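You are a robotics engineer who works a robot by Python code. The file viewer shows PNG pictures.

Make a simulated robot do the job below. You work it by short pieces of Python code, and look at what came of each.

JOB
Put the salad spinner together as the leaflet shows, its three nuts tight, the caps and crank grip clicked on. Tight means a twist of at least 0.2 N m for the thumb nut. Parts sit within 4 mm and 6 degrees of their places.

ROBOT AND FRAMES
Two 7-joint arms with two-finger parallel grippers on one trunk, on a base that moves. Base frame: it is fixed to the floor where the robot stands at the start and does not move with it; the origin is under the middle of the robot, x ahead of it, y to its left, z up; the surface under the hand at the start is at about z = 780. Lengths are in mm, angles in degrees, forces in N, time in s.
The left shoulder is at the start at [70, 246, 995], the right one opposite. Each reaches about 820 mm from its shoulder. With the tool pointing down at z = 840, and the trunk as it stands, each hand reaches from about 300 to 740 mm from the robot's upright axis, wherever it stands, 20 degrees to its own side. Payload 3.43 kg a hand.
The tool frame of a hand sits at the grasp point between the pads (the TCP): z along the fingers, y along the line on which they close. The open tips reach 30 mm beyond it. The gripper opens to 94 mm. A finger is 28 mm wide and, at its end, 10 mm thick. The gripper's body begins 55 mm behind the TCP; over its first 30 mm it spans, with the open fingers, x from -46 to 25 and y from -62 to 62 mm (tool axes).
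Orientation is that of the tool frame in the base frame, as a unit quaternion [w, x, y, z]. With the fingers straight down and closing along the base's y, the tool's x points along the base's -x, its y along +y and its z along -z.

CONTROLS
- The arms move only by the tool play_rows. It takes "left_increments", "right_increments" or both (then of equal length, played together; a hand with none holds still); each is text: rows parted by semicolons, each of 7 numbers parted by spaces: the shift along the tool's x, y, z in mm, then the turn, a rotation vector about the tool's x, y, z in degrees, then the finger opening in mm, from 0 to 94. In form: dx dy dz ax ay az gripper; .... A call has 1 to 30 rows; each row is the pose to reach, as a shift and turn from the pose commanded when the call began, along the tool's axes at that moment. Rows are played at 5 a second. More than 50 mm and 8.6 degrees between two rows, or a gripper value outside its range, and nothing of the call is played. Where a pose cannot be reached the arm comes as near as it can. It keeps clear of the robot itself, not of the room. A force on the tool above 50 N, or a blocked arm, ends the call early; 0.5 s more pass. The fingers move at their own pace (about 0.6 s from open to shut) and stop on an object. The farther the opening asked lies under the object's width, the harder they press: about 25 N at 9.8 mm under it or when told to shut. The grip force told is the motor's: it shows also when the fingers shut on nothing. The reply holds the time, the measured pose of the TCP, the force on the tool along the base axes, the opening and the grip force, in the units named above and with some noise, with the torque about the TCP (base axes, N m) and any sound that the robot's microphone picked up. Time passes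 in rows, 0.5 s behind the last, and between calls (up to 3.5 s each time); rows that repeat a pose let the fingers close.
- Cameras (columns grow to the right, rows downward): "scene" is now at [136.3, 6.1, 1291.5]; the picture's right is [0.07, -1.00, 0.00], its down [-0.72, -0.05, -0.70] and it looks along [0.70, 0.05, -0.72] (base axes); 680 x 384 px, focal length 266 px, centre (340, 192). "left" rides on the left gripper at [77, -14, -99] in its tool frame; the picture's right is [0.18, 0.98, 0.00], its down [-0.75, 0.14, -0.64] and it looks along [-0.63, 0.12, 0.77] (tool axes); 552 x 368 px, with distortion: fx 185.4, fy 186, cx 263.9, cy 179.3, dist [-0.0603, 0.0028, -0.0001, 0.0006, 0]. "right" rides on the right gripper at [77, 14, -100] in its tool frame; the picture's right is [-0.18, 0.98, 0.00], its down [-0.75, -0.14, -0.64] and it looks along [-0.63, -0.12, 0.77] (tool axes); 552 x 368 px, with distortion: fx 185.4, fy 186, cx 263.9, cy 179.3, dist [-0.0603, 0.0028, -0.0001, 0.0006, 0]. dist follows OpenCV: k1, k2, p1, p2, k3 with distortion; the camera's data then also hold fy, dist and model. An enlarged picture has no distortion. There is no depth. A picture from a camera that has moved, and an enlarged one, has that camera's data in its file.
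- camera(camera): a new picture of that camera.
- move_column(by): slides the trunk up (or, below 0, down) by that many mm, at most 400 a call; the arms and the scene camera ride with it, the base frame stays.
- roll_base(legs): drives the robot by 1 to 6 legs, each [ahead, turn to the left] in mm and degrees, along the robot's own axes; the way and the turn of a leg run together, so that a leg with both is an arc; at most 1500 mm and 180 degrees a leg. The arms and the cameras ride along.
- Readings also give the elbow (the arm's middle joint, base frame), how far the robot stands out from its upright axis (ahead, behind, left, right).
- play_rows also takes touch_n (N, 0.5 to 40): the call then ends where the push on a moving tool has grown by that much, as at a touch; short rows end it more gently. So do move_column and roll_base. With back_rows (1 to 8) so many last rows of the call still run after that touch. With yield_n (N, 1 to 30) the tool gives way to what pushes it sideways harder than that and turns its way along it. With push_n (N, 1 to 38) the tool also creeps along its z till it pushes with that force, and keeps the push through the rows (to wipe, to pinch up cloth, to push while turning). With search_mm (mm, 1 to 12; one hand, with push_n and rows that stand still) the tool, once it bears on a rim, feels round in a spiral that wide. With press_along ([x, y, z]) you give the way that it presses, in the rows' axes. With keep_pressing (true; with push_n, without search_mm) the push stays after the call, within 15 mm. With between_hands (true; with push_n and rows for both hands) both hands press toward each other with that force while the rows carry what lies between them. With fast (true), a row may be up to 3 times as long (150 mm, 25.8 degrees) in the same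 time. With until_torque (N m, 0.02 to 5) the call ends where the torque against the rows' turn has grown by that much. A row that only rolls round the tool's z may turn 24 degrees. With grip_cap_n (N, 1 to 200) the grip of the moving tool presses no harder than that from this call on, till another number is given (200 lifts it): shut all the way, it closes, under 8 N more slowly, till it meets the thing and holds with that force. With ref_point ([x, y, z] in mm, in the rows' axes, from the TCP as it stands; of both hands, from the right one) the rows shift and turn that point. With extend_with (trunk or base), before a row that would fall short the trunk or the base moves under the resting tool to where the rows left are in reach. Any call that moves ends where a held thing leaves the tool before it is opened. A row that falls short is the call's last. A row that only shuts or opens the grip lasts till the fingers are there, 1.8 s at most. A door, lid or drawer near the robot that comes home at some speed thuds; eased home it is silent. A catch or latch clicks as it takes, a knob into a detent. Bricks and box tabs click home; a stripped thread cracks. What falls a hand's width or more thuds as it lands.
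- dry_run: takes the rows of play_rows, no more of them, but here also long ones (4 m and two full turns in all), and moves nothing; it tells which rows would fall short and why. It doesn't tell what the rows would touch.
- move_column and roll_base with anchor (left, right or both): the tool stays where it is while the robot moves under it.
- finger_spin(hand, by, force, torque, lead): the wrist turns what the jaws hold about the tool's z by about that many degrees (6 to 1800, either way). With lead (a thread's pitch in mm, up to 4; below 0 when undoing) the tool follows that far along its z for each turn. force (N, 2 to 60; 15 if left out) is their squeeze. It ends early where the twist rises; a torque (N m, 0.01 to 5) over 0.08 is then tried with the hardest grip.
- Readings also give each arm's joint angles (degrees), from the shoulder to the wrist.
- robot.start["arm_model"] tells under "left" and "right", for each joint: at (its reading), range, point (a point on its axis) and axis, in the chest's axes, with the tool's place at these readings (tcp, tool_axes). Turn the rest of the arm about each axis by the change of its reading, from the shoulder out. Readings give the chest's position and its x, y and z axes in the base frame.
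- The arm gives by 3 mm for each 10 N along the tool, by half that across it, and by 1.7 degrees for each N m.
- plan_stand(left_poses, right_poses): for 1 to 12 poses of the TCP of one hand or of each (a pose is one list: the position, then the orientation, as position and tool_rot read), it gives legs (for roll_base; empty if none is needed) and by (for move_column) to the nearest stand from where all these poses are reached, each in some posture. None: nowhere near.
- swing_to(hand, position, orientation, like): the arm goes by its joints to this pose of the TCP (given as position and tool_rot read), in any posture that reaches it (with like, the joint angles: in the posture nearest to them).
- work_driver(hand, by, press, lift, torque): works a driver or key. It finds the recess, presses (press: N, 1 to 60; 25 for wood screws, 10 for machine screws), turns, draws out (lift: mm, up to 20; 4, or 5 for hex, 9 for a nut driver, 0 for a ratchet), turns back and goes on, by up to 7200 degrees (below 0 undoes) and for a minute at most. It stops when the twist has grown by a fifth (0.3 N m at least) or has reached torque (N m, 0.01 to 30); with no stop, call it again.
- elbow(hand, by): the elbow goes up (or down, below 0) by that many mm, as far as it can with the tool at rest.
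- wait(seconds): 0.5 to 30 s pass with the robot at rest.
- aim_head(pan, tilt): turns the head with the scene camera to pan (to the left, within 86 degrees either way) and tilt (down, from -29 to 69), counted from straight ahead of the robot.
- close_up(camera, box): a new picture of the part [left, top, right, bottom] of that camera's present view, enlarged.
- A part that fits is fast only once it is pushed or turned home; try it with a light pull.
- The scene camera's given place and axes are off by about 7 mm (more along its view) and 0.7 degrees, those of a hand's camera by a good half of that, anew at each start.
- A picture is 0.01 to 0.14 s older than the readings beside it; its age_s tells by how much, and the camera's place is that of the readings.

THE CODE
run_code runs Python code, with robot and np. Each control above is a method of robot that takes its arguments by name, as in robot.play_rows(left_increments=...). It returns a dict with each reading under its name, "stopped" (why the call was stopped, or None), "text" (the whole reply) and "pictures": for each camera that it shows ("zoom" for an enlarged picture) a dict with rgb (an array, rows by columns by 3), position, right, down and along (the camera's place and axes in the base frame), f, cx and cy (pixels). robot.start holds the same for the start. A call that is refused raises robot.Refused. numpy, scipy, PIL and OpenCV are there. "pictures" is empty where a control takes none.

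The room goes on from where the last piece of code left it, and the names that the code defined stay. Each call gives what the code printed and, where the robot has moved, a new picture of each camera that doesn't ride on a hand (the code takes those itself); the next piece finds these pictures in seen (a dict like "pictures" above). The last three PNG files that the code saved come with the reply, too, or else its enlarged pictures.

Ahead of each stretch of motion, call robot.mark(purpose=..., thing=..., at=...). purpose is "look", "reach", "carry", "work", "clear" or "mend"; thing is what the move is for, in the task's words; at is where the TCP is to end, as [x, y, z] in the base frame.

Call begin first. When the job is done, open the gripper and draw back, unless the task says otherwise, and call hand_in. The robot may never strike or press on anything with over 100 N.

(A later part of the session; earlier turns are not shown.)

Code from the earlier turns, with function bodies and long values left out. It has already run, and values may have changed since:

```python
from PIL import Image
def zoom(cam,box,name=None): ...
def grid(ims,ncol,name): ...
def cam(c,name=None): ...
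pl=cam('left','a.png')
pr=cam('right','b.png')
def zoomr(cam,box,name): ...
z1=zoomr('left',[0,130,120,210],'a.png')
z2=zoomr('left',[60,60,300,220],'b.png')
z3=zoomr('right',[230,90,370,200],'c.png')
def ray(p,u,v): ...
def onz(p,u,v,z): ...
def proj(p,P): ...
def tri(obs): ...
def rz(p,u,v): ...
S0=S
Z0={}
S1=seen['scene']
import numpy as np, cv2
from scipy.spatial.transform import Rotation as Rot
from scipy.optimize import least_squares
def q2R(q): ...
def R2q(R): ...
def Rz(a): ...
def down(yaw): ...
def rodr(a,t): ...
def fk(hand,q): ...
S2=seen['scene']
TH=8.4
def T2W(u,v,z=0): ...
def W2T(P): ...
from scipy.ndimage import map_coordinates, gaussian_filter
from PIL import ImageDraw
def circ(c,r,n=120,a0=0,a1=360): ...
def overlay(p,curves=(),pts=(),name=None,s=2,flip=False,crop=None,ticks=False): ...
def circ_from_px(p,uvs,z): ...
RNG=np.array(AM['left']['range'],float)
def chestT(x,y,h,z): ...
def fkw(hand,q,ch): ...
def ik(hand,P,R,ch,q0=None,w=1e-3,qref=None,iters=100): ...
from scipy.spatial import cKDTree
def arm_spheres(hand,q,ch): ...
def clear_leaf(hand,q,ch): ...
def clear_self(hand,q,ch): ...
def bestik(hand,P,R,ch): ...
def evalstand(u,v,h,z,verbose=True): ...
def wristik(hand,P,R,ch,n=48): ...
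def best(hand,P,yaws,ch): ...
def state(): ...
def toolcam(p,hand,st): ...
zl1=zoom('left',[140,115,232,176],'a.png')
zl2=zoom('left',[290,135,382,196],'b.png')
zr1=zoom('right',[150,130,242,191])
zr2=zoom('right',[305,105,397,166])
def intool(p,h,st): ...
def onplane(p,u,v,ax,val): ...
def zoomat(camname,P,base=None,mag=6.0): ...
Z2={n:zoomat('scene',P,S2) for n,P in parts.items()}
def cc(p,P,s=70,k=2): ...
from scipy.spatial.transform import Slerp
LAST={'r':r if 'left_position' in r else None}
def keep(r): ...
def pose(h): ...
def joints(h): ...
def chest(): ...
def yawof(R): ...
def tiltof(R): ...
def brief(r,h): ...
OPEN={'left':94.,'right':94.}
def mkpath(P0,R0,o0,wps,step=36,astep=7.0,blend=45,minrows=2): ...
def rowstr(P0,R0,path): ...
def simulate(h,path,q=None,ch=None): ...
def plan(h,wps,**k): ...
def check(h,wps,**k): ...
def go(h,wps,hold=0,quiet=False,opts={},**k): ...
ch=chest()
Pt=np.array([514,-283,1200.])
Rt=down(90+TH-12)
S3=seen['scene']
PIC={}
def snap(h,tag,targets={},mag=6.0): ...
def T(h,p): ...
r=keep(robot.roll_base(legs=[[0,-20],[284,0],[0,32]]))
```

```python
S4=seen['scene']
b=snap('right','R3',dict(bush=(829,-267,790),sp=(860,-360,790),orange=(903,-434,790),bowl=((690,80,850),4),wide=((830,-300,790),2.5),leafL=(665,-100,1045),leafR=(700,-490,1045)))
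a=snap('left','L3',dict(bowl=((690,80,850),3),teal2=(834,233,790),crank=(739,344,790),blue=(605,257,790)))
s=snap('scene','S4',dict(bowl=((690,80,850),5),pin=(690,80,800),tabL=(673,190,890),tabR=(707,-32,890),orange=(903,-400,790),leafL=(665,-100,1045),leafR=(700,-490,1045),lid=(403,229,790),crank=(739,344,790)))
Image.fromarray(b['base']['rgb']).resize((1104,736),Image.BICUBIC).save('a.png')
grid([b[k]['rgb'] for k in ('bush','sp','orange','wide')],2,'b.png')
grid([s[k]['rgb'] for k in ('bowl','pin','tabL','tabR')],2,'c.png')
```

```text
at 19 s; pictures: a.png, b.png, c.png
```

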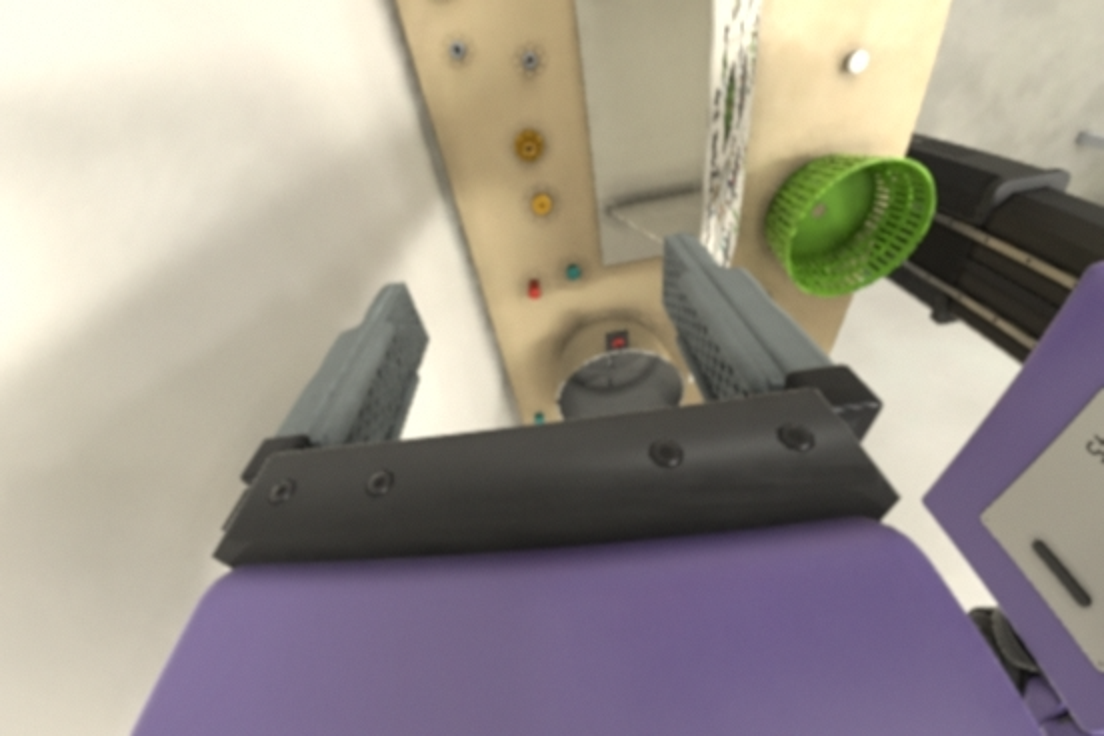

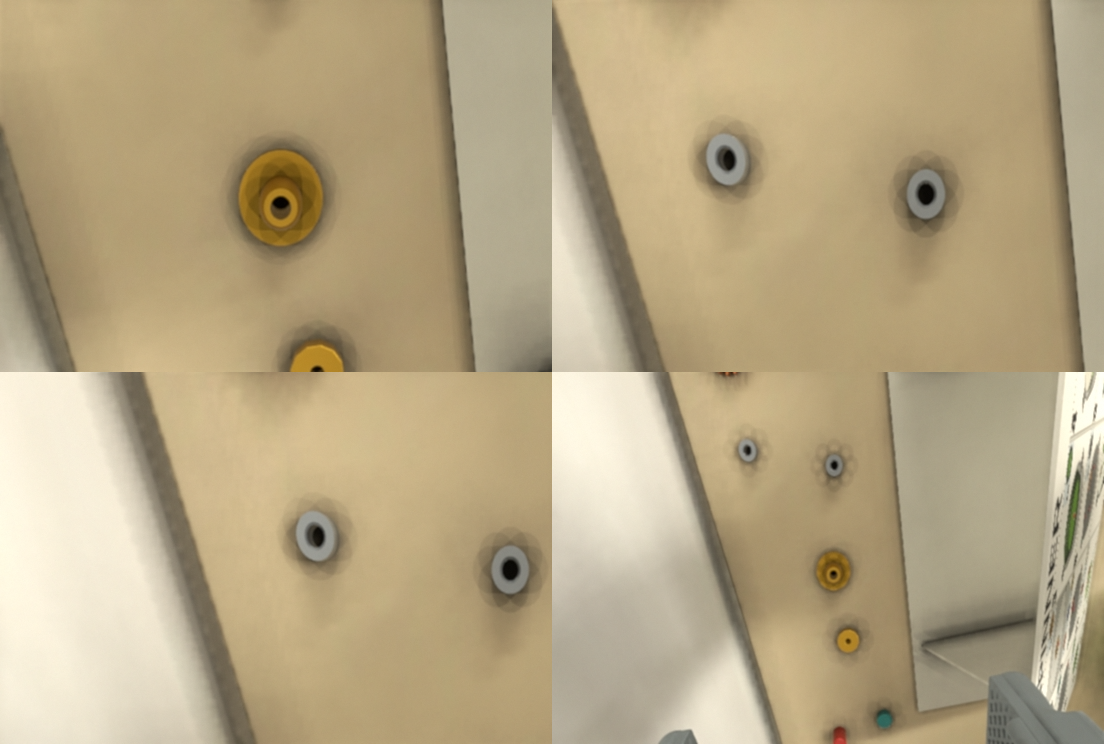

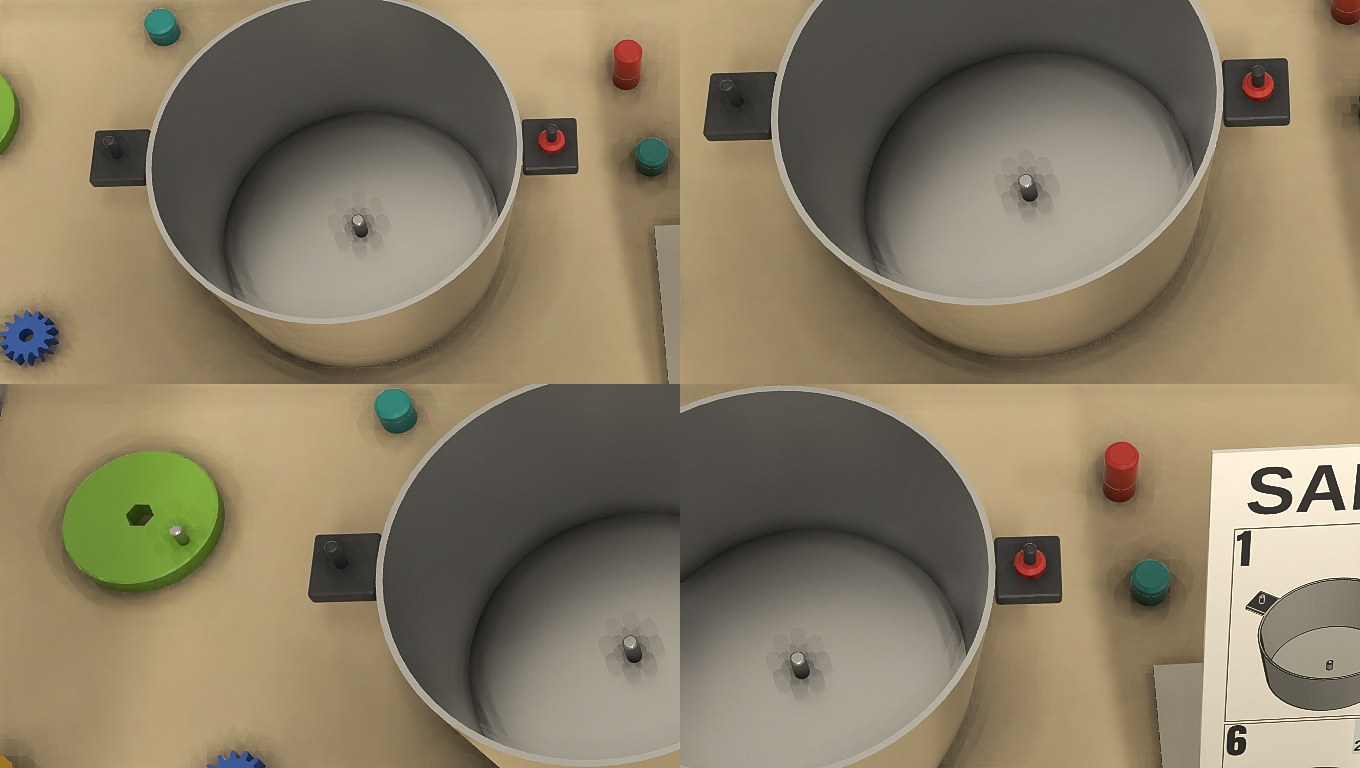

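```python
CAL={'left':np.zeros(6),'right':np.zeros(6),'scene':np.zeros(6)}
def cal(p,d=None):
    """picture with its camera's mounting error taken out"""
    d=CAL[p['cam']] if d is None else d
    R=np.c_[p['right'],p['down'],p['along']]; u,_,vt=np.linalg.svd(R); R=u@vt
    q=dict(p); q['position']=np.array(p['position'])+R@d[:3]
    R=R@Rot.from_rotvec(np.radians(d[3:])).as_matrix(); q['right'],q['down'],q['along']=R.T; return q
def ortho(p,c,half=20,res=0.1):
    n=int(2*half/res); g=(np.arange(n)-(n-1)/2)*res
    X=c[0]-g[:,None]+0*g[None,:]; Y=c[1]-g[None,:]+0*g[:,None]
    uv=proj(p,np.c_[X.ravel(),Y.ravel(),np.full(n*n,float(c[2]))]).reshape(n,n,2).astype(np.float32)
    return cv2.remap(p['rgb'],uv[...,0],uv[...,1],cv2.INTER_CUBIC)
def oview(p,c,half=20,px=360,circles=(),label='',tick=5):
    res=2*half/px; im=Image.fromarray(ortho(p,c,half,res)); d=ImageDraw.Draw(im); n=im.size[0]; m=(n-1)/2
    for k in np.arange(-int(half/tick),int(half/tick)+1)*tick:
        a=m+k/res; L=12 if k==0 else 5
        d.line([a,0,a,L],fill=(255,0,0));d.line([0,a,L,a],fill=(255,0,0));d.line([a,n-1,a,n-1-L],fill=(255,0,0));d.line([n-1,a,n-1-L,a],fill=(255,0,0))
    d.line([m-4,m,m+4,m],fill=(255,0,0));d.line([m,m-4,m,m+4],fill=(255,0,0))
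    for (cx,cy,rr) in circles:
        for t in np.arange(0,360,8):
            x=m-(cy+rr*np.sin(np.radians(t))-c[1])/res; y=m-(cx+rr*np.cos(np.radians(t))-c[0])/res
            d.rectangle([x-.5,y-.5,x+.5,y+.5],fill=(0,255,255))
    d.text((14,14),label,fill=(255,255,255)); out=np.zeros((px,px,3),np.uint8); a=np.array(im)[:px,:px]; out[:a.shape[0],:a.shape[1]]=a; return out
def samp(img,uv): return np.stack([map_coordinates(img[...,k],[uv[...,1],uv[...,0]],order=1,mode='nearest') for k in range(3)],-1)
def fimg(p,s=0.8):
    key='_f%.1f'%s
    return cv2.GaussianBlur(p['rgb'].astype(np.float32),(0,0),s)
def fitcirc(p,c,r,search=5.0,arc=None,freer=True,sign=0,w=0.8,n=72):
    """horizontal circle at height c[2]; sign +1: brighter outside, -1: darker outside. arc: (a0,a1) degrees"""
    img=fimg(p); c=np.array(c,float)
    a=np.radians(np.linspace(*(arc or (0,360)),n,endpoint=arc is not None)); e=np.c_[np.cos(a),np.sin(a),0*a]
    def grad(P,h):
        sh=P.shape[:-1]
        A=samp(img,proj(p,(P+h*e).reshape(-1,3))).reshape(*sh,3); B=samp(img,proj(p,(P-h*e).reshape(-1,3))).reshape(*sh,3)
        return np.linalg.norm(A-B,axis=-1) if sign==0 else sign*(A-B).mean(-1)
    mmpx=np.linalg.norm(c-p['position'])/p['f']; h=max(0.25,mmpx)
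    if search>0:
        g=np.arange(-search,search+1e-6,max(0.3,mmpx*0.8)); D=np.array([(x,y,0) for x in g for y in g])
        G=grad(c+D[:,None,:]+r*e[None],max(h,0.4)); s=(np.sign(G)*np.sqrt(np.abs(G))).mean(1); c=c+D[np.argmax(s)]
    for it in range(3):
        t=np.linspace(-w,w,33)*(1 if it==0 else 0.7)*max(1,mmpx/0.4)
        G=grad(c+(r+t[:,None,None])*e[None],h*0.7); G=gaussian_filter(G,(1.0,0))
        i=np.argmax(G,0); ok=(i>0)&(i<32); wt=np.clip(G.max(0),0,None); wt=np.minimum(wt/ (np.median(wt)+1e-6),1.2)*ok
        Q=(c+(r+t[i])[:,None]*e)[:,:2]
        f=lambda x: wt*(np.linalg.norm(Q-x[:2],axis=1)-(x[2] if freer else r))
        s=least_squares(f,[c[0],c[1],r],loss='soft_l1',f_scale=max(0.08,mmpx*0.3)); c[:2]=s.x[:2]
        if freer: r=s.x[2]
    return c,r,float(np.sqrt(np.mean(s.fun**2))),float(ok.mean())
for p in [S0,S1,S2,S3,S4,*Z0.values(),*Z2.values()]: p['cam']='scene'
for p in (pl,z1,z2,zl1,zl2): p['cam']='left'
for p in (pr,z3,zr1,zr2): p['cam']='right'
b=PIC['R3']
ims=[oview(b['bush'],(829,-267,803),25,label='R3 bush'),oview(PIC['L1']['behind'],(829,-267,803),25,label='L1 bush'),oview(PIC['L2']['behind'],(829,-267,803),25,label='L2 bush'),
oview(PIC['S4']['pin'],(690,80,802),25,label='S4 pin'),oview(PIC['L3']['bowl'],(690,80,802),25,label='L3 pin'),oview(PIC['R1']['bowl'],(690,80,802),25,label='R1 pin')]
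grid(ims,3,'a.png')
grid([PIC['L1']['behind']['rgb'][::-1,::-1],PIC['L2']['behind']['rgb'][::-1,::-1],PIC['L3']['bowl']['rgb'][::-1,::-1],PIC['R2']['bowl']['rgb']],2,'b.png')
```

```text
at 19 s; pictures: a.png, b.png
```

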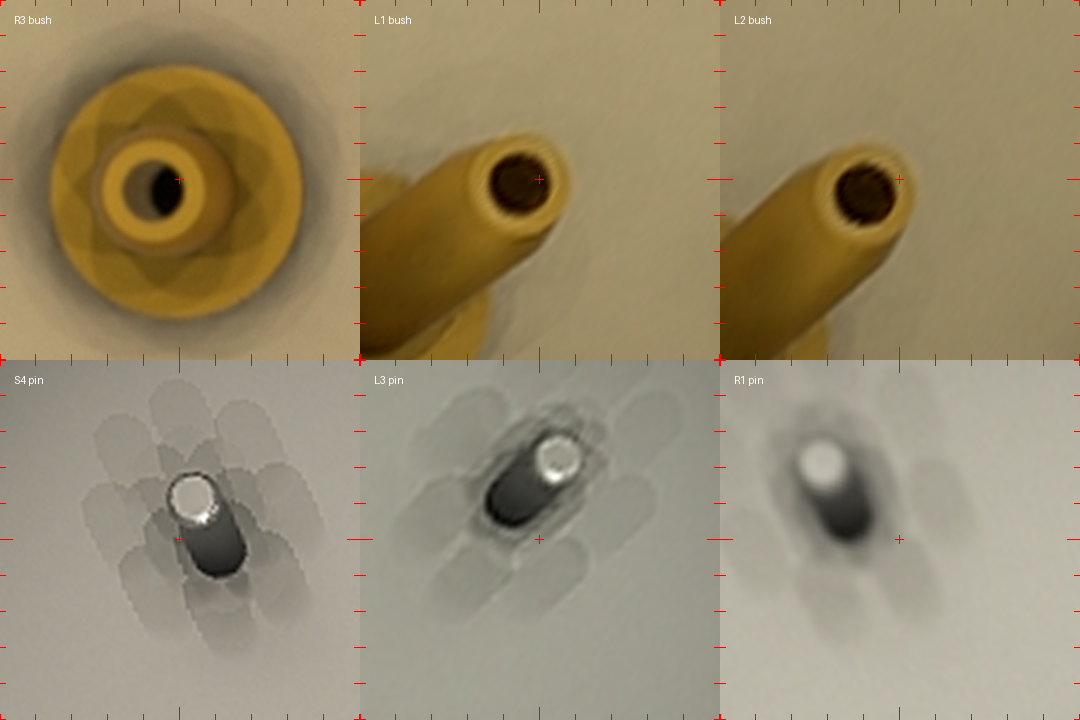

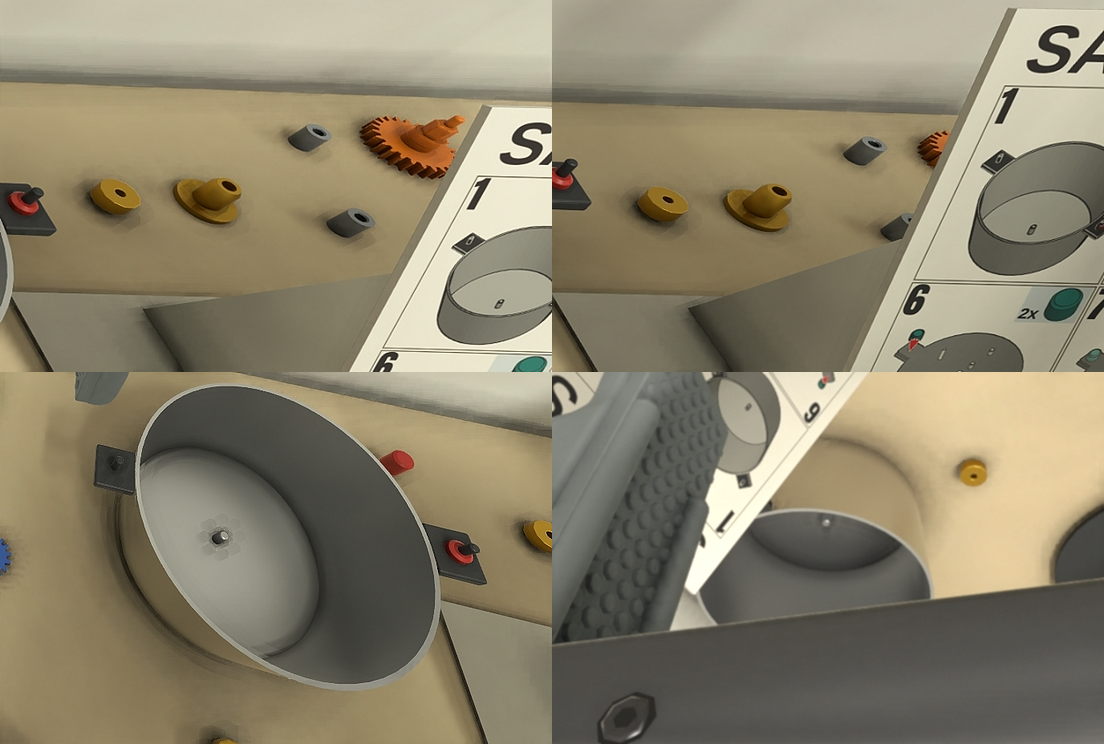

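```python
ALL={}
def regall():
    for t,d in PIC.items():
        for n,p in d.items():
            if n!='base': ALL[t+'.'+n]=p
regall()
for n,p in Z0.items(): ALL['S0.'+n]=p
for n,p in Z2.items(): ALL['S2.'+n]=p
ALL.update({'L0.z1':z1,'L0.z2':z2,'L0.zl1':zl1,'R0.z3':z3,'R0.zr2':zr2})
PTS=dict(bush=[828,-264,803],nutB=[819,-200,791],nutC=[556,64,791],nutL=[597,371,791],sp1=[901,-367,796],sp2=[825,-350,796],spacer=[465,-38,796],blue=[606,258,790],lidtabB=[425,118,785],crank=[741,344,790],yellow=[406,28,790])
RAD=dict(bush=4.3,nutB=3.3,nutC=3.3,nutL=3.3,sp1=3.6,sp2=3.6,spacer=3.6,blue=4.3,crank=6.4,yellow=6.5)
def inview(p,P,m=25):
    P=np.array(P,float)
    if (P-p['position'])@p['along']<10: return False
    u,v=proj(p,P)[0]; h,w=p['rgb'].shape[:2]; return m<u<w-m and m<v<h-m
OBS=[];ims=[]
for n in RAD:
    done=set()
    for k,p in sorted(ALL.items(),key=lambda kv:-kv[1]['f']):
        v=k.split('.')[0]
        if v in done or not inview(p,PTS[n]): continue
        done.add(v)
        c,r,e,ok=fitcirc(p,PTS[n],RAD[n],search=10,sign=1)
        OBS.append(dict(pt=n,pic=k,uv=proj(p,c)[0]))
        ims.append(oview(p,c,12,110,[(c[0],c[1],r)],f'{len(OBS)-1} {n}\n{k}',tick=50))
print(len(ims)); grid(ims,12,'a.png')
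```

```text
61
at 19 s; pictures: a.png
```

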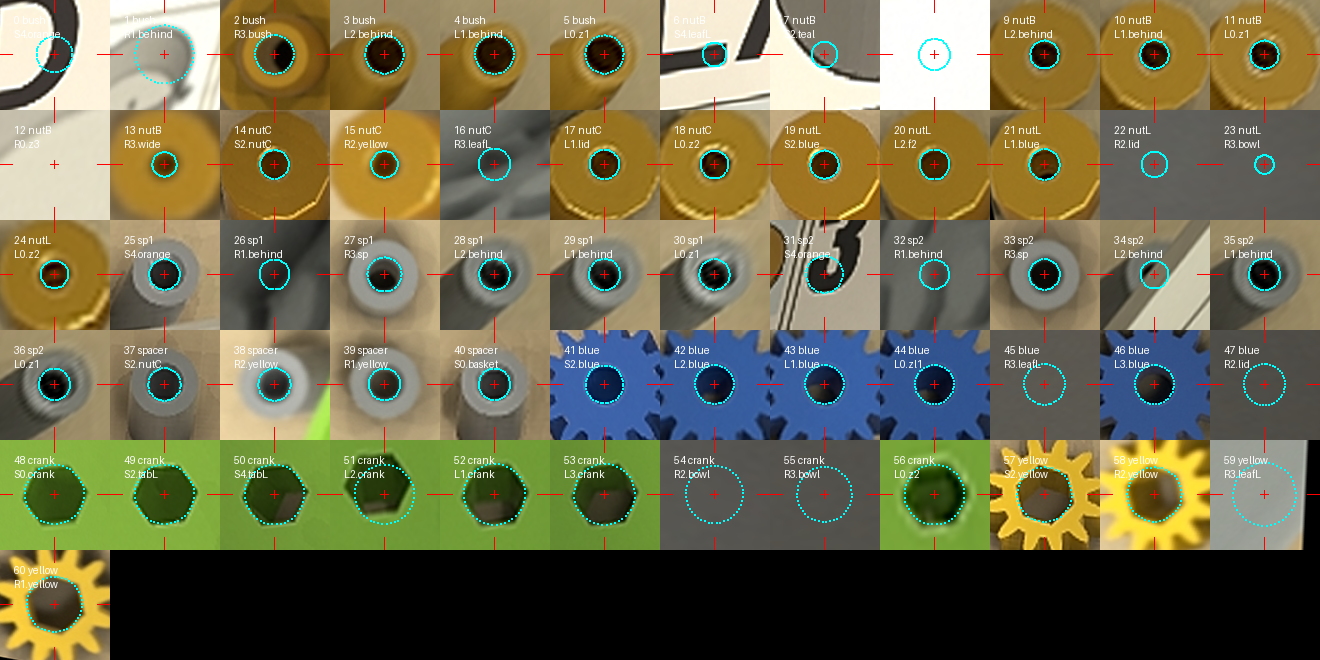

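```python
bad={0,1,6,7,8,12,16,22,23,26,31,32,34,45,47,51,54,55,59}
OBS=[o for i,o in enumerate(OBS) if i not in bad]
ims=[]
def addobs(n,k,r,P=None,search=10,sign=0,arc=None,half=None,w=0.8):
    p=ALL[k]; c,rr,e,ok=fitcirc(cal(p),PTS[n] if P is None else P,r,search=search,sign=sign,arc=arc,w=w)
    OBS.append(dict(pt=n,pic=k,uv=proj(cal(p),c)[0])); ims.append(oview(cal(p),c,half or r*2.2,200,[(c[0],c[1],rr)],f'{len(OBS)-1} {n} r={rr:.2f}\n{k}',tick=50))
PTS.update(pin=[696,83,802],rim=[694,82,888],redtop=[822,-66,820],tealtop=[767,-87,794],teal2top=[836,233,794])
for k,P in (('S4.pin',(695.8,78,802)),('L3.bowl',(701.5,77.5,802)),('R1.bowl',(700.5,90.7,802))): addobs('pin',k,3.2,P,search=1,sign=-1)
for k in ('S4.bowl','L3.bowl','S0.bowl','S3.bowl'): addobs('rim',k,94.8,search=12,sign=1,half=110,w=1.0)
grid(ims,4,'a.png')
def bundle(obs,sv=0.6,verbose=True):
    names=sorted({o['pt'] for o in obs}); views=sorted({o['pic'].split('.')[0] for o in obs}); cams=['left','right','scene']
    x0=np.r_[np.concatenate([CAL[c] for c in cams]),np.array([PTS[n] for n in names],float).ravel(),np.zeros(6*len(views))]
    sig=np.r_[[3,3,3,.3,.3,.3]*2,[5,5,5,.5,.5,.5]]
    def f(x):
        C=x[:18].reshape(3,6); X=x[18:18+3*len(names)].reshape(-1,3); V=x[18+3*len(names):].reshape(-1,6); res=[]
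        for o in obs:
            p=ALL[o['pic']]; q=cal(p,C[cams.index(p['cam'])]+V[views.index(o['pic'].split('.')[0])]); P=X[names.index(o['pt'])]
            s=np.linalg.norm(P-q['position'])/p['f']
            res.append((proj(q,P)[0]-o['uv'])*s/np.hypot(0.12,0.5*s))
        return np.r_[np.concatenate(res),x[:18]/sig,(V/np.array([sv]*3+[0.05]*3)).ravel()]
    s=least_squares(f,x0,loss='soft_l1',f_scale=2.0); x=s.x
    cov=np.linalg.inv(s.jac.T@s.jac); sd=np.sqrt(np.diag(cov))
    for i,c in enumerate(cams): CAL[c]=x[6*i:6*i+6]
    for i,n in enumerate(names): PTS[n]=x[18+3*i:21+3*i]
    with np.printoptions(precision=2):
        for i,c in enumerate(cams): print(c,CAL[c],'+-',sd[6*i:6*i+6])
        if verbose:
            for i,n in enumerate(names): print(n,PTS[n],sd[18+3*i:21+3*i])
            for i,v in enumerate(views): print(v,x[18+3*len(names):].reshape(-1,6)[i])
        rr=s.fun[:2*len(obs)].reshape(-1,2); print('rms',np.sqrt((rr**2).mean()),[(i,obs[i]['pt'],obs[i]['pic'],rr[i]) for i in np.where(np.abs(rr).max(1)>2.5)[0]])
bundle(OBS)
```

```text
left [ 1.66  0.92  3.72 -0.25  0.04 -0.13] +- [1.71 1.82 1.88 0.16 0.14 0.14]
right [-1.59  2.97  4.97 -0.11 -0.24 -0.06] +- [2.02 2.14 1.92 0.17 0.18 0.17]
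scene [-6.73 -3.31 -7.3   0.41  0.21  0.42] +- [1.96 2.56 2.11 0.17 0.14 0.13]
blue [615.84 265.09 793.47] [1.12 1.04 2.24]
bush [ 831.5  -257.66  805.56] [0.93 1.03 2.76]
crank [753.35 352.48 795.64] [1.3  1.15 2.35]
nutB [ 818.15 -188.61  796.51] [0.93 1.01 2.67]
nutC [559.22  68.22 797.38] [0.91 0.83 2.29]
nutL [602.6  380.39 797.64] [1.32 1.25 2.37]
pin [704.09  83.73 805.05] [1.05 0.8  2.37]
rim [704.41  83.62 893.33] [1.06 0.77 2.21]
sp1 [ 904.01 -358.58  797.3 ] [1.12 1.25 3.08]
sp2 [ 826.81 -344.11  797.75] [1.02 1.2  3.  ]
spacer [467.65 -33.9  798.52] [0.93 0.85 2.36]
yellow [409.14  31.87 793.12] [1.04 0.95 2.42]
L0 [ 0.36  0.06  0.12 -0.01  0.02  0.02]
L1 [-0.18 -0.28  0.08  0.02 -0.01  0.01]
L2 [-0.63 -0.06 -0.15  0.   -0.03 -0.07]
L3 [ 0.49  0.32  0.07 -0.02  0.02  0.02]
R1 [-0.22  0.22 -0.01 -0.01 -0.01 -0.  ]
R2 [ 0.22 -0.15  0.09  0.01  0.01  0.  ]
R3 [-0.06  0.04  0.08 -0.01 -0.    0.  ]
S0 [ 0.03 -0.04  0.08  0.01  0.01  0.02]
S2 [-0.22 -0.1  -0.08  0.01 -0.02 -0.03]
S3 [ 0.03 -0.05 -0.01  0.01  0.    0.  ]
S4 [ 0.08  0.15 -0.08 -0.02  0.01  0.01]
rms 0.22132788278597199 []
at 19 s; pictures: a.png
```

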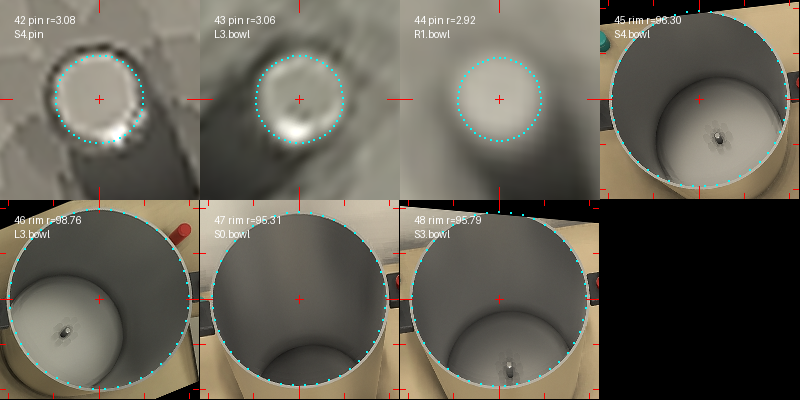

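```python
def gridview(p,box=None,s=2,step=20):
    im=Image.fromarray(p['rgb']); box=box or (0,0,*im.size); im=im.crop(box); im=im.resize((im.size[0]*s,im.size[1]*s),Image.BICUBIC); d=ImageDraw.Draw(im)
    for x in range((box[0]//step+1)*step,box[2],step):
        a=(x-box[0]+.5)*s-.5; d.line([a,0,a,6],fill=(255,0,0)); d.text((a-8,7),str(x),fill=(255,0,0))
        for y in range((box[1]//step+1)*step,box[3],step):
            b=(y-box[1]+.5)*s-.5; d.point((a,b),fill=(255,0,0)); d.point((a+1,b),fill=(255,0,0))
    for y in range((box[1]//step+1)*step,box[3],step):
        b=(y-box[1]+.5)*s-.5; d.line([0,b,6,b],fill=(255,0,0)); d.text((8,b-5),str(y),fill=(255,0,0))
    return np.array(im)
grid([PIC['L2']['f1']['rgb'],PIC['L2']['f2']['rgb'],PIC['R2']['f1']['rgb'],PIC['R2']['f2']['rgb']],2,'a.png')
# nominal mounts from readings
for h in ('left','right'):
    ts=[];Rs=[]
    for t,d in PIC.items():
        p=d['base']
        if p['cam']==h: a,b=toolcam(p,h,p['st']); ts.append(a); Rs.append(b); print(t,a)
    print(np.round(np.mean(Rs,0).T,4).tolist())
```

```text
L1 [ 77.  -14.3 -99.2]
L2 [ 77.6 -13.4 -98.5]
L3 [ 77.9 -16.2 -99.4]
[[0.1852, 0.9827, 0.0013], [-0.7531, 0.1428, -0.6422], [-0.6313, 0.118, 0.7665]]
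R1 [ 76.6  14.4 -99.9]
R2 [ 79.   14.4 -99.5]
R3 [ 77.2  15.  -99.2]
[[-0.1849, 0.9828, 0.0007], [-0.7535, -0.1414, -0.6421], [-0.6309, -0.1192, 0.7666]]
at 19 s; pictures: a.png
```

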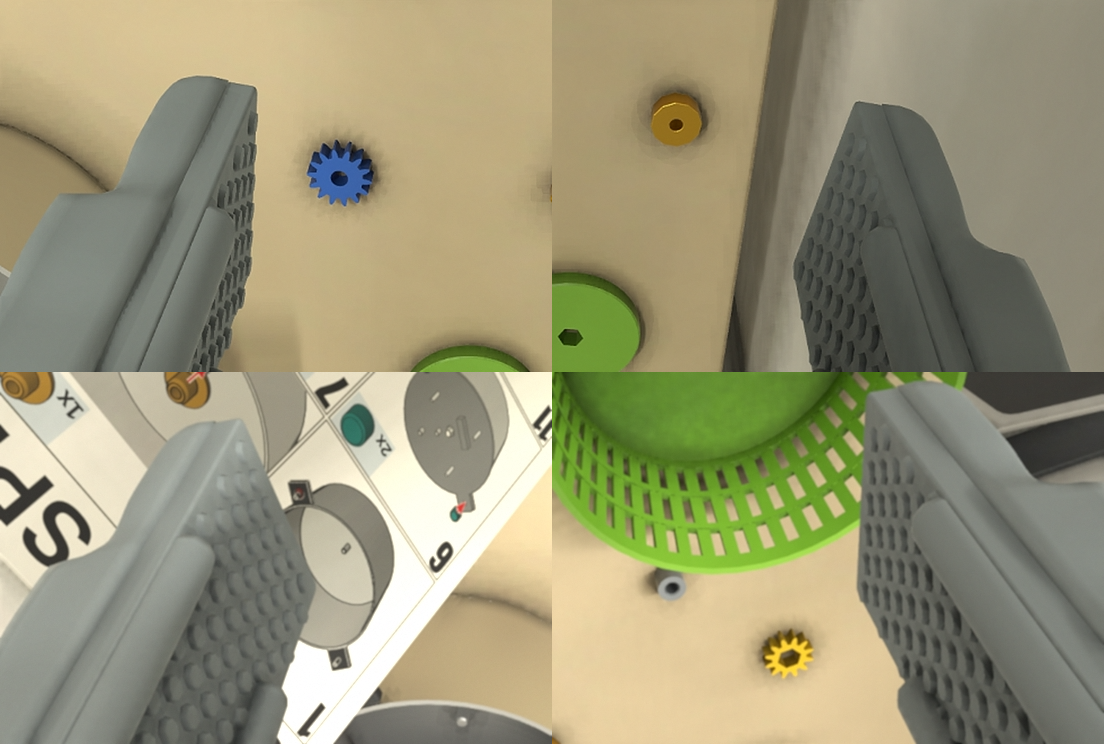

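```python
def mount(h):
    s=1 if h=='left' else -1
    R=np.array([[s*0.1850,0.9827,0.0],[-0.7533,s*0.1418,-0.6421],[-0.6310,s*0.1188,0.7666]]).T
    u,_,vt=np.linalg.svd(R); return np.array([77.1,-s*14.5,-99.5]),u@vt
def toolpose(p):
    t,M=mount(p['cam']); Rc=np.c_[p['right'],p['down'],p['along']]; u,_,vt=np.linalg.svd(Rc); R=u@vt@M.T
    return np.array(p['position'])-R@t,R
def tp(p,d=None):
    """calibrated picture, expressed in its tool frame"""
    q=dict(p); t,M=mount(p['cam']); q['position']=t; q['right'],q['down'],q['along']=M.T; return cal(q,d)
ALL.update({'L0.zl2':zl2,'R0.zr1':zr1}); regall()
FOBS=[('L0.zl1',94,-1,1,(347,87)),('L0.zl2',94,1,1,(205,97)),('L0.zl2',94,1,-1,(131,254)),('L2.f1',61.3,-1,1,(256,88)),('L2.f2',61.3,1,1,(305,101)),('L2.f2',61.3,1,-1,(242,266)),
 ('R0.zr1',93.9,-1,1,(320,76)),('R0.zr1',93.9,-1,-1,(394,239)),('R0.zr2',93.9,1,1,(158,93)),('R0.zr2',93.9,1,-1,(149,281))]
FG=np.array([3.0,14.0])
def bundle(obs,sv=0.6,verbose=True):
    names=sorted({o['pt'] for o in obs}); views=sorted({o['pic'].split('.')[0] for o in obs}); cams=['left','right','scene']
    x0=np.r_[np.concatenate([CAL[c] for c in cams]),np.array([PTS[n] for n in names],float).ravel(),np.zeros(6*len(views)),FG]
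    sig=np.r_[[3,3,3,.3,.3,.3]*2,[5,5,5,.5,.5,.5]]
    def f(x):
        C=x[:18].reshape(3,6); X=x[18:18+3*len(names)].reshape(-1,3); V=x[18+3*len(names):-2].reshape(-1,6); res=[]; cache={}
        for o in obs:
            p=ALL[o['pic']]
            if o['pic'] not in cache: cache[o['pic']]=cal(p,C[cams.index(p['cam'])]+V[views.index(o['pic'].split('.')[0])])
            q=cache[o['pic']]; P=X[names.index(o['pt'])]
            s=np.linalg.norm(P-q['position'])/p['f']
            res.append((proj(q,P)[0]-o['uv'])*s/np.hypot(0.12,0.5*s))
        for k,op,sy,sx,uv in FOBS:
            p=ALL[k]; q=tp(p,C[cams.index(p['cam'])]); res.append((proj(q,[sx*x[-1],sy*(op/2+x[-2]),30])[0]-uv)/2.0)
        return np.r_[np.concatenate(res),x[:18]/sig,(V/np.array([sv]*3+[0.05]*3)).ravel()]
    s=least_squares(f,x0,loss='soft_l1',f_scale=2.0,max_nfev=25); x=s.x
    cov=np.linalg.inv(s.jac.T@s.jac); sd=np.sqrt(np.diag(cov)); FG[:]=x[-2:]
    for i,c in enumerate(cams): CAL[c]=x[6*i:6*i+6]
    for i,n in enumerate(names): PTS[n]=x[18+3*i:21+3*i]
    with np.printoptions(precision=2):
        print('finger gap offset, half width',FG,sd[-2:])
        for i,c in enumerate(cams): print(c,CAL[c],'+-',sd[6*i:6*i+6])
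        if verbose:
            for i,n in enumerate(names): print(n,PTS[n],sd[18+3*i:21+3*i])
            for i,v in enumerate(views): print(v,x[18+3*len(names):-2].reshape(-1,6)[i])
        rr=s.fun[:2*len(obs)].reshape(-1,2); print('rms',np.sqrt((rr**2).mean()),[(i,obs[i]['pt'],obs[i]['pic'],rr[i]) for i in np.where(np.abs(rr).max(1)>2.5)[0]])
        print('finger res',s.fun[2*len(obs):2*len(obs)+2*len(FOBS)])
bundle(OBS)
```

```text
finger gap offset, half width [ 0.86 13.51] [0.38 0.16]
left [ 2.92 -4.81  5.93 -0.44  0.   -0.28] +- [0.3  0.37 1.32 0.13 0.1  0.1 ]
right [-2.83  2.76  8.18  0.13 -0.09 -0.04] +- [0.3  0.33 1.18 0.11 0.09 0.1 ]
scene [-8.23  0.19 -5.02  0.48  0.33  0.3 ] +- [1.73 2.07 1.63 0.16 0.13 0.1 ]
blue [614.64 265.34 789.05] [0.91 0.65 1.42]
bush [ 831.53 -257.73  802.23] [0.8  0.87 2.02]
crank [752.24 352.95 791.1 ] [1.13 0.78 1.61]
nutB [ 818.09 -188.66  792.99] [0.83 0.9  1.92]
nutC [558.35  68.36 793.05] [0.74 0.64 1.42]
nutL [601.11 380.63 793.14] [1.08 0.78 1.64]
pin [703.33  84.08 800.86] [0.92 0.66 1.63]
rim [703.23  84.15 889.52] [0.86 0.58 1.48]
sp1 [ 904.21 -358.64  794.38] [0.99 1.06 2.43]
sp2 [ 826.96 -344.27  794.54] [0.85 1.01 2.3 ]
spacer [466.86 -33.86 794.45] [0.75 0.69 1.43]
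yellow [408.09  31.95 788.95] [0.82 0.72 1.46]
L0 [ 0.16  0.26  0.26 -0.01  0.02  0.03]
L1 [-0.09 -0.28  0.01  0.02 -0.02  0.01]
L2 [-0.81 -0.02 -0.08 -0.   -0.03 -0.06]
L3 [ 0.66  0.77  0.06 -0.04  0.03  0.01]
R1 [-0.32 -0.04 -0.    0.01 -0.02 -0.01]
R2 [ 0.42 -0.15 -0.02  0.01  0.03  0.  ]
R3 [-0.07  0.07  0.1  -0.01 -0.   -0.  ]
S0 [ 0.05  0.29 -0.21 -0.01 -0.01  0.01]
S2 [-0.12 -0.22  0.14  0.01 -0.   -0.01]
S3 [ 0.09 -0.04  0.    0.    0.01  0.  ]
S4 [-0.12 -0.02  0.    0.    0.   -0.  ]
rms 0.23016373506672233 []
finger res [-0.04  0.28 -0.14 -0.1   0.17 -0.71 -0.19 -0.19  0.06  0.36  0.3  -0.34  0.15 -0.69 -0.04  0.21  0.07  0.01 -0.29  0.68]
at 19 s; pictures: none, as the robot has not moved
```

```python
for n,obs in dict(TL=[(S0,409,91),(S2,362.5,8),(S3,359,59.5),(S4,367,152)],TR=[(S0,593.5,83.5),(S4,562,144)],BL=[(S0,409,222),(S2,371,134),(S4,365,250)],BR=[(S0,570,211),(S2,506,110),(S4,514,243)]).items():
    P,e=tri([(cal(p),u,v) for p,u,v in obs]); print(n,P,e,W2T(P))
print('baseback',W2T(onz(cal(S0),390,172,782)),W2T(onz(cal(PIC['R3']['wide']),918-552,711-372,782)),W2T(onz(cal(PIC['R3']['wide']),889-552,0,782)), 'leg',W2T(onz(cal(PIC['R3']['wide']),923-552,646-372,784)))
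print('table back',[W2T(onz(cal(PIC['R3']['wide']),u,v,780)) for u,v in ((668-552,0),(778-552,372))])
def pose(h):
    p=cam(h); p['cam']=h; return toolpose(p)
print(pose('right'))
check('right',[((831.5,-257.7,1080),down(98.4),60),((831.5,-257.7,817),None,34)])
```

```text
TL [ 686.2  -98.9 1045.7] [1.4, 1.3, 1.9, 0.9] [ 664.4 -198.1 1045.7]
TR [ 753.9 -511.4 1043.6] [1.0, 1.0] [ 671.1 -616.  1043.6]
BL [ 538.8 -125.2  799.2] [5.3, 6.2, 1.4] [ 514.7 -202.5  799.2]
BR [ 606.4 -538.2  783.2] [1.0, 1.9, 0.9] [ 521.3 -621.   783.2]
baseback [ 707.4 -201.3  782. ] [ 706.7 -197.7  782. ] [ 710.6 -511.7  782. ] leg [ 695.7 -280.6  784. ]
table back [array([ 893.8, -548.1,  780. ]), array([ 900.6, -184.4,  780. ])]
(array([ 827.9, -272.9, 1199.7]), array([[ 0.1, -1. ,  0. ],
       [-1. , -0.1,  0. ],
       [-0. , -0. , -1. ]]))
13 rows {'leaf': (34, 'body'), 'own': 209, 'err': np.float64(0.0), 'q': array([107.1,   5.9,   2.5,  82.5,  -2.3, -28.8, -75.6])}
dry: every row is in reach
at 19 s; pictures: scene
```

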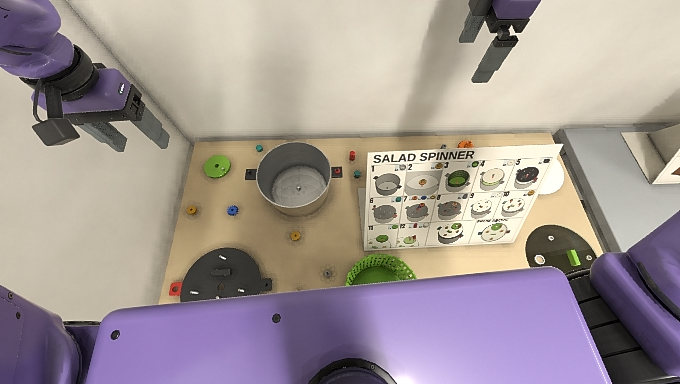

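```python
LP=[]
for v in np.linspace(-622,-197,86):
    for s in np.linspace(0,1,50):
        LP.append([516+s*(668-516),v,780+s*268])
        if -545<v<-275: LP.append([699+s*(672-699),v,780+s*262])
    LP.append([677,v,1046])
LP=np.array([T2W(*p) for p in LP]); LT=cKDTree(LP)
P0,R0,path=plan('right',[((831.5,-257.7,1080),down(98.4),60),((831.5,-257.7,817),None,34)]); print(simulate('right',path))
robot.mark(purpose='reach',thing='bushing',at=[831.5,-257.7,817])
r=go('right',[((833,-257.7,1080),down(98.4),55),((833,-257.7,880),None,34)])
b=snap('right','R4',dict(bush=PTS['bush'],nutB=PTS['nutB'],f1=T('right',(0,-18,25)),f2=T('right',(0,18,25))))
Image.fromarray(b['base']['rgb']).save('a.png'); Image.fromarray(b['bush']['rgb']).save('b.png')
zoomat('scene',(750,-280,1046),mag=3); print(pose('right')[0])
```

```text
{'leaf': (25, 'body'), 'own': 209, 'err': np.float64(0.0), 'q': array([107.1,   5.9,   2.5,  82.5,  -2.3, -28.8, -75.6])}
t=22.1 right P=[ 834.  -258.9  880.7] yaw=98.4 tilt=[ 0.  -0.2] open=33.7 grip=0.1 F=[0.7, 0.4, 0.6] T=[-0.01, 0.02, -0.03] q=[118.1, 6.2, 1.9, 89.8, -1.4, -33.2, -74.2] chestz=1241.0 stopped=None
   >> right joints allow a turn about the tool's z of: [220.0, -140.0]
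   leaflet clearance (34, 'body')
[ 835.4 -257.8  881.9]
at 22 s; pictures: scene, a.png, b.png
```

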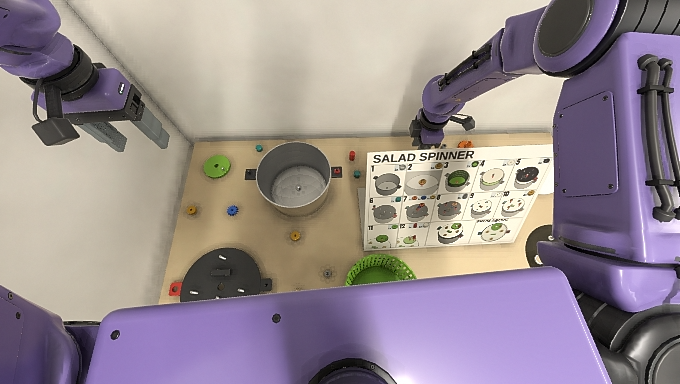

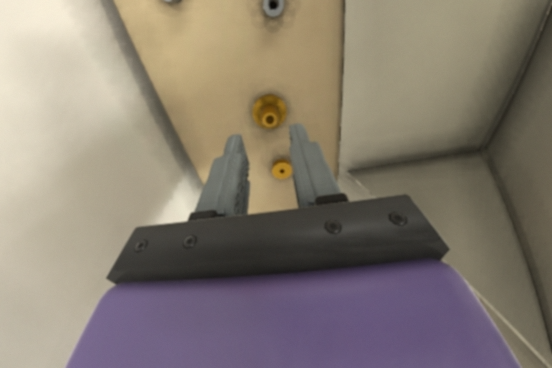

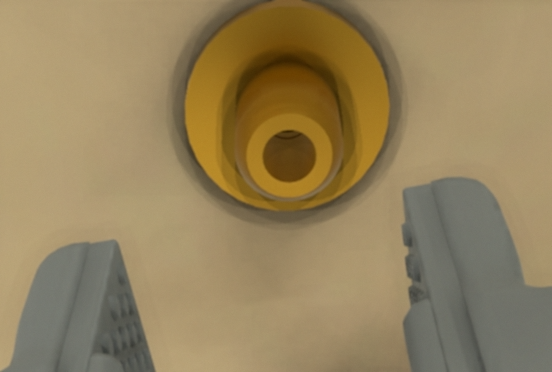

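```python
regall(); ims=[]
addobs('bush','R4.bush',4.3,search=3,sign=1)
addobs('nutB','R4.nutB',3.2,search=3,sign=1)
PTS['bushfl']=[831.5,-257.7,785]
addobs('bushfl','R4.bush',18,search=3,arc=(60,360+120-180),half=24)
addobs('bushfl','R3.bush',18,search=3,half=24)
grid(ims,4,'a.png')
FOBS+=[('R4.bush',33.7,-1,1,(116,240)),('R4.bush',33.7,1,1,(403,189))]
bundle(OBS)
```

```text
finger gap offset, half width [ 0.85 13.5 ] [0.22 0.13]
left [ 2.92 -4.83  5.95 -0.45  0.01 -0.3 ] +- [0.28 0.34 0.84 0.12 0.09 0.09]
right [-2.67  2.78  8.26  0.15 -0.13 -0.07] +- [0.26 0.26 0.82 0.08 0.08 0.09]
scene [-8.27  0.13 -5.21  0.48  0.34  0.28] +- [1.71 2.06 1.32 0.15 0.13 0.09]
blue [614.83 265.3  788.91] [0.81 0.61 1.15]
bush [ 832.19 -258.17  802.  ] [0.54 0.63 1.42]
bushfl [ 832.22 -257.81  781.55] [0.56 0.86 2.45]
crank [752.49 352.98 790.91] [1.09 0.7  1.35]
nutB [ 818.3  -188.51  793.28] [0.56 0.73 1.22]
nutC [558.58  68.23 792.94] [0.62 0.63 1.11]
nutL [601.26 380.62 792.96] [1.01 0.73 1.43]
pin [703.63  83.96 800.68] [0.83 0.64 1.36]
rim [703.48  84.08 889.48] [0.78 0.57 1.18]
sp1 [ 904.87 -359.02  794.28] [0.68 0.67 1.77]
sp2 [ 827.57 -344.65  794.44] [0.6  0.65 1.69]
spacer [467.06 -34.05 794.37] [0.6  0.67 1.19]
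yellow [408.29  31.79 788.77] [0.64 0.71 1.21]
L0 [ 0.14  0.25  0.27 -0.01  0.02  0.03]
L1 [-0.08 -0.29 -0.01  0.02 -0.02  0.01]
L2 [-0.83 -0.04 -0.08  0.   -0.03 -0.06]
L3 [ 0.64  0.81  0.06 -0.04  0.03  0.01]
R1 [-0.22  0.12  0.06 -0.01 -0.01 -0.01]
R2 [ 0.45 -0.15 -0.05  0.01  0.03  0.  ]
R3 [-0.32 -0.06 -0.08  0.   -0.01 -0.01]
R4 [0.42 0.05 0.23 0.   0.01 0.  ]
S0 [ 0.04  0.3  -0.19 -0.01 -0.01  0.01]
S2 [-0.11 -0.21  0.15  0.01 -0.   -0.01]
S3 [ 0.09 -0.04  0.    0.    0.01  0.  ]
S4 [-0.11 -0.05 -0.03  0.01  0.   -0.  ]
rms 0.26518464479474074 []
finger res [-0.03  0.21 -0.13 -0.03  0.16 -0.69 -0.17 -0.23  0.06  0.41  0.28 -0.35 -0.07 -0.74 -0.25  0.15 -0.01  0.04 -0.34  0.73  0.24 -0.14  0.08  0.11]
at 22 s; pictures: a.png
```

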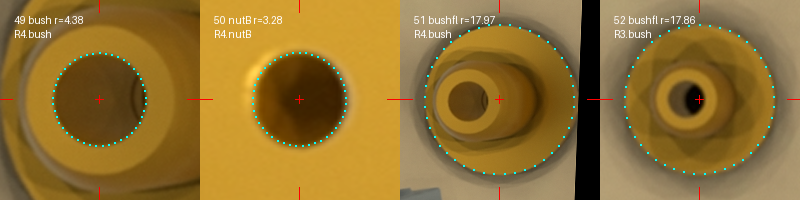

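```python
p=cal(PIC['R4']['bush']); c,rr,e,ok=fitcirc(p,PTS['bush'],4.3,search=2,sign=1); print(c,rr)
overlay(p,[circ((c[0],c[1],780),18),circ((c[0],c[1],784),18),circ((c[0],c[1],784),8.5),circ((c[0],c[1],799),8.5),circ((c[0],c[1],802),7)],name='a.png')
def grip(h,o,n=1,**opts):
    r=keep(robot.play_rows(**{h+'_increments':'; '.join([f'0 0 0 0 0 0 {o}']*n)},**opts)); OPEN[h]=o; brief(r,h); return r
def reach_grip(h,wps,o,**k):
    P0,R0,path=plan(h,wps,**k); path+=[path[-1],(path[-1][0],path[-1][1],o),(path[-1][0],path[-1][1],o)]
    r=keep(robot.play_rows(**{h+'_increments':rowstr(P0,R0,path)})); OPEN[h]=o; brief(r,h); return r
r=reach_grip('right',[((c[0],c[1],840),down(98.4)),((c[0],c[1],817.5),)],6,step=22,blend=10)
b=snap('right','R5',dict(part=T('right',(0,0,24))))
Image.fromarray(b['part']['rgb']).save('b.png'); print(pose('right')[0])
```

```text
[ 832.6 -258.4  802. ] 4.380433794370719
t=24.3 right P=[ 830.7 -258.3  816.3] yaw=98.3 tilt=[-0.1  0.4] open=5.2 grip=0.1 F=[-0.8, 0.4, -0.1] T=[0.01, 0.01, 0.02] q=[107.2, 6.6, 2.9, 82.9, -3.1, -28.5, -75.6] chestz=1241.0 stopped=None
   >> left_mean force: [-0.08, -0.35, 0.13]
   >> right_mean force: [-0.02, 0.01, -0.25]
   >> right joints allow a turn about the tool's z of: [290.0, -140.0]
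[ 832.  -258.9  816.1]
at 24 s; pictures: scene, a.png, b.png
```

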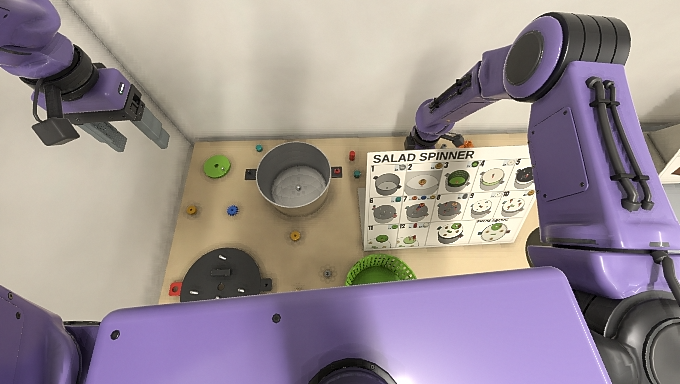

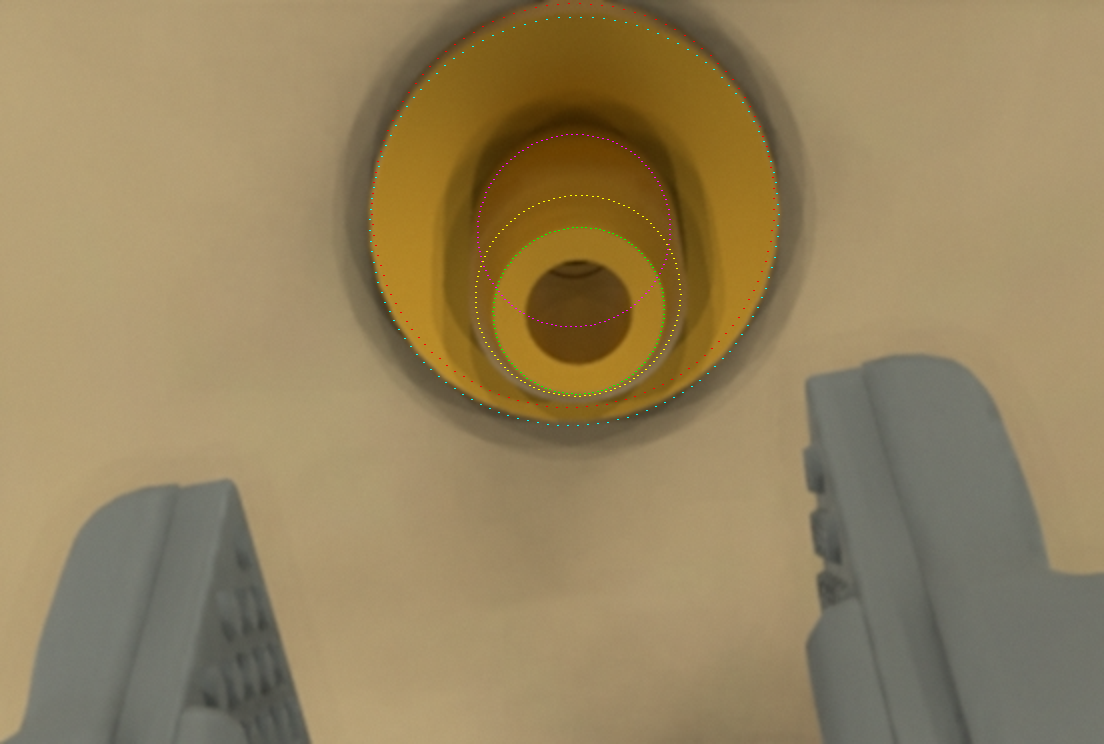

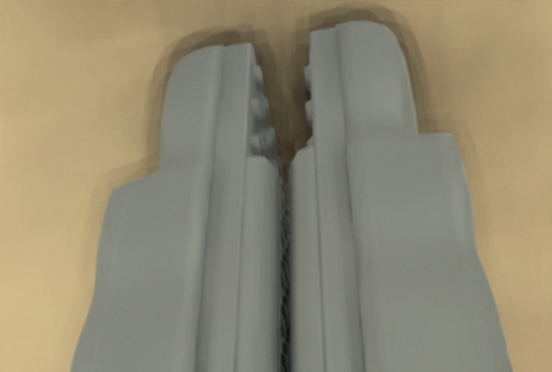

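```python
print(r['text'])
Image.fromarray(b['base']['rgb']).resize((1104,736),Image.BICUBIC).save('a.png')
pl_=cam('left'); zoomat('left',(850,-260,800),pl_,5); Image.fromarray(zoomat('left',(850,-260,800),pl_,5)['rgb'][::-1,::-1]).save('b.png')
Image.fromarray(zoomat('scene',(850,-260,800),mag=4)['rgb']).save('c.png')
```

```text
time_s: 24.3
left_position: [603.5, 287.4, 1164.3]
left_tool_rot: [0.001, -0.101, 0.995, -0.001]
left_ft_force: [0.1, 0.0, 0.0]
left_mean force: [-0.08, -0.35, 0.13]
left_torque: [0.0, 0.03, 0.01]
left_opening: 61.3
left_grasp_force: 0.0
left_joint angles: [169.6, -18.9, -20.7, 121.2, 44.0, -68.1, -13.7]
left_elbow: [380.5, 86.6, 1508.6]
right_position: [830.7, -258.3, 816.3]
right_tool_rot: [-0.002, 0.757, -0.654, -0.003]
right_ft_force: [-0.8, 0.4, -0.1]
right_mean force: [-0.02, 0.01, -0.25]
right_torque: [0.01, 0.01, 0.02]
right_opening: 5.2
right_grasp_force: 0.1
right_joint angles: [107.2, 6.6, 2.9, 82.9, -3.1, -28.5, -75.6]
right_elbow: [668.1, -301.4, 1296.6]
right joints allow a turn about the tool's z of: [290.0, -140.0]
trunk travel left (down, up): [-822.0, 18.0]
robot x, y, heading: [268.7, -100.0, 11.5]
stands out: [569.0, 272.0, 367.0, 373.0]
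chest position: [267.4, -99.8, 1241.0]
chest axes: [[0.9796, 0.2008, -0.0001], [-0.2008, 0.9796, -0.0001], [0.0001, 0.0001, 1.0]]
head pan, tilt: [-5.0, 66.0]
at 24 s; pictures: a.png, b.png, c.png
```

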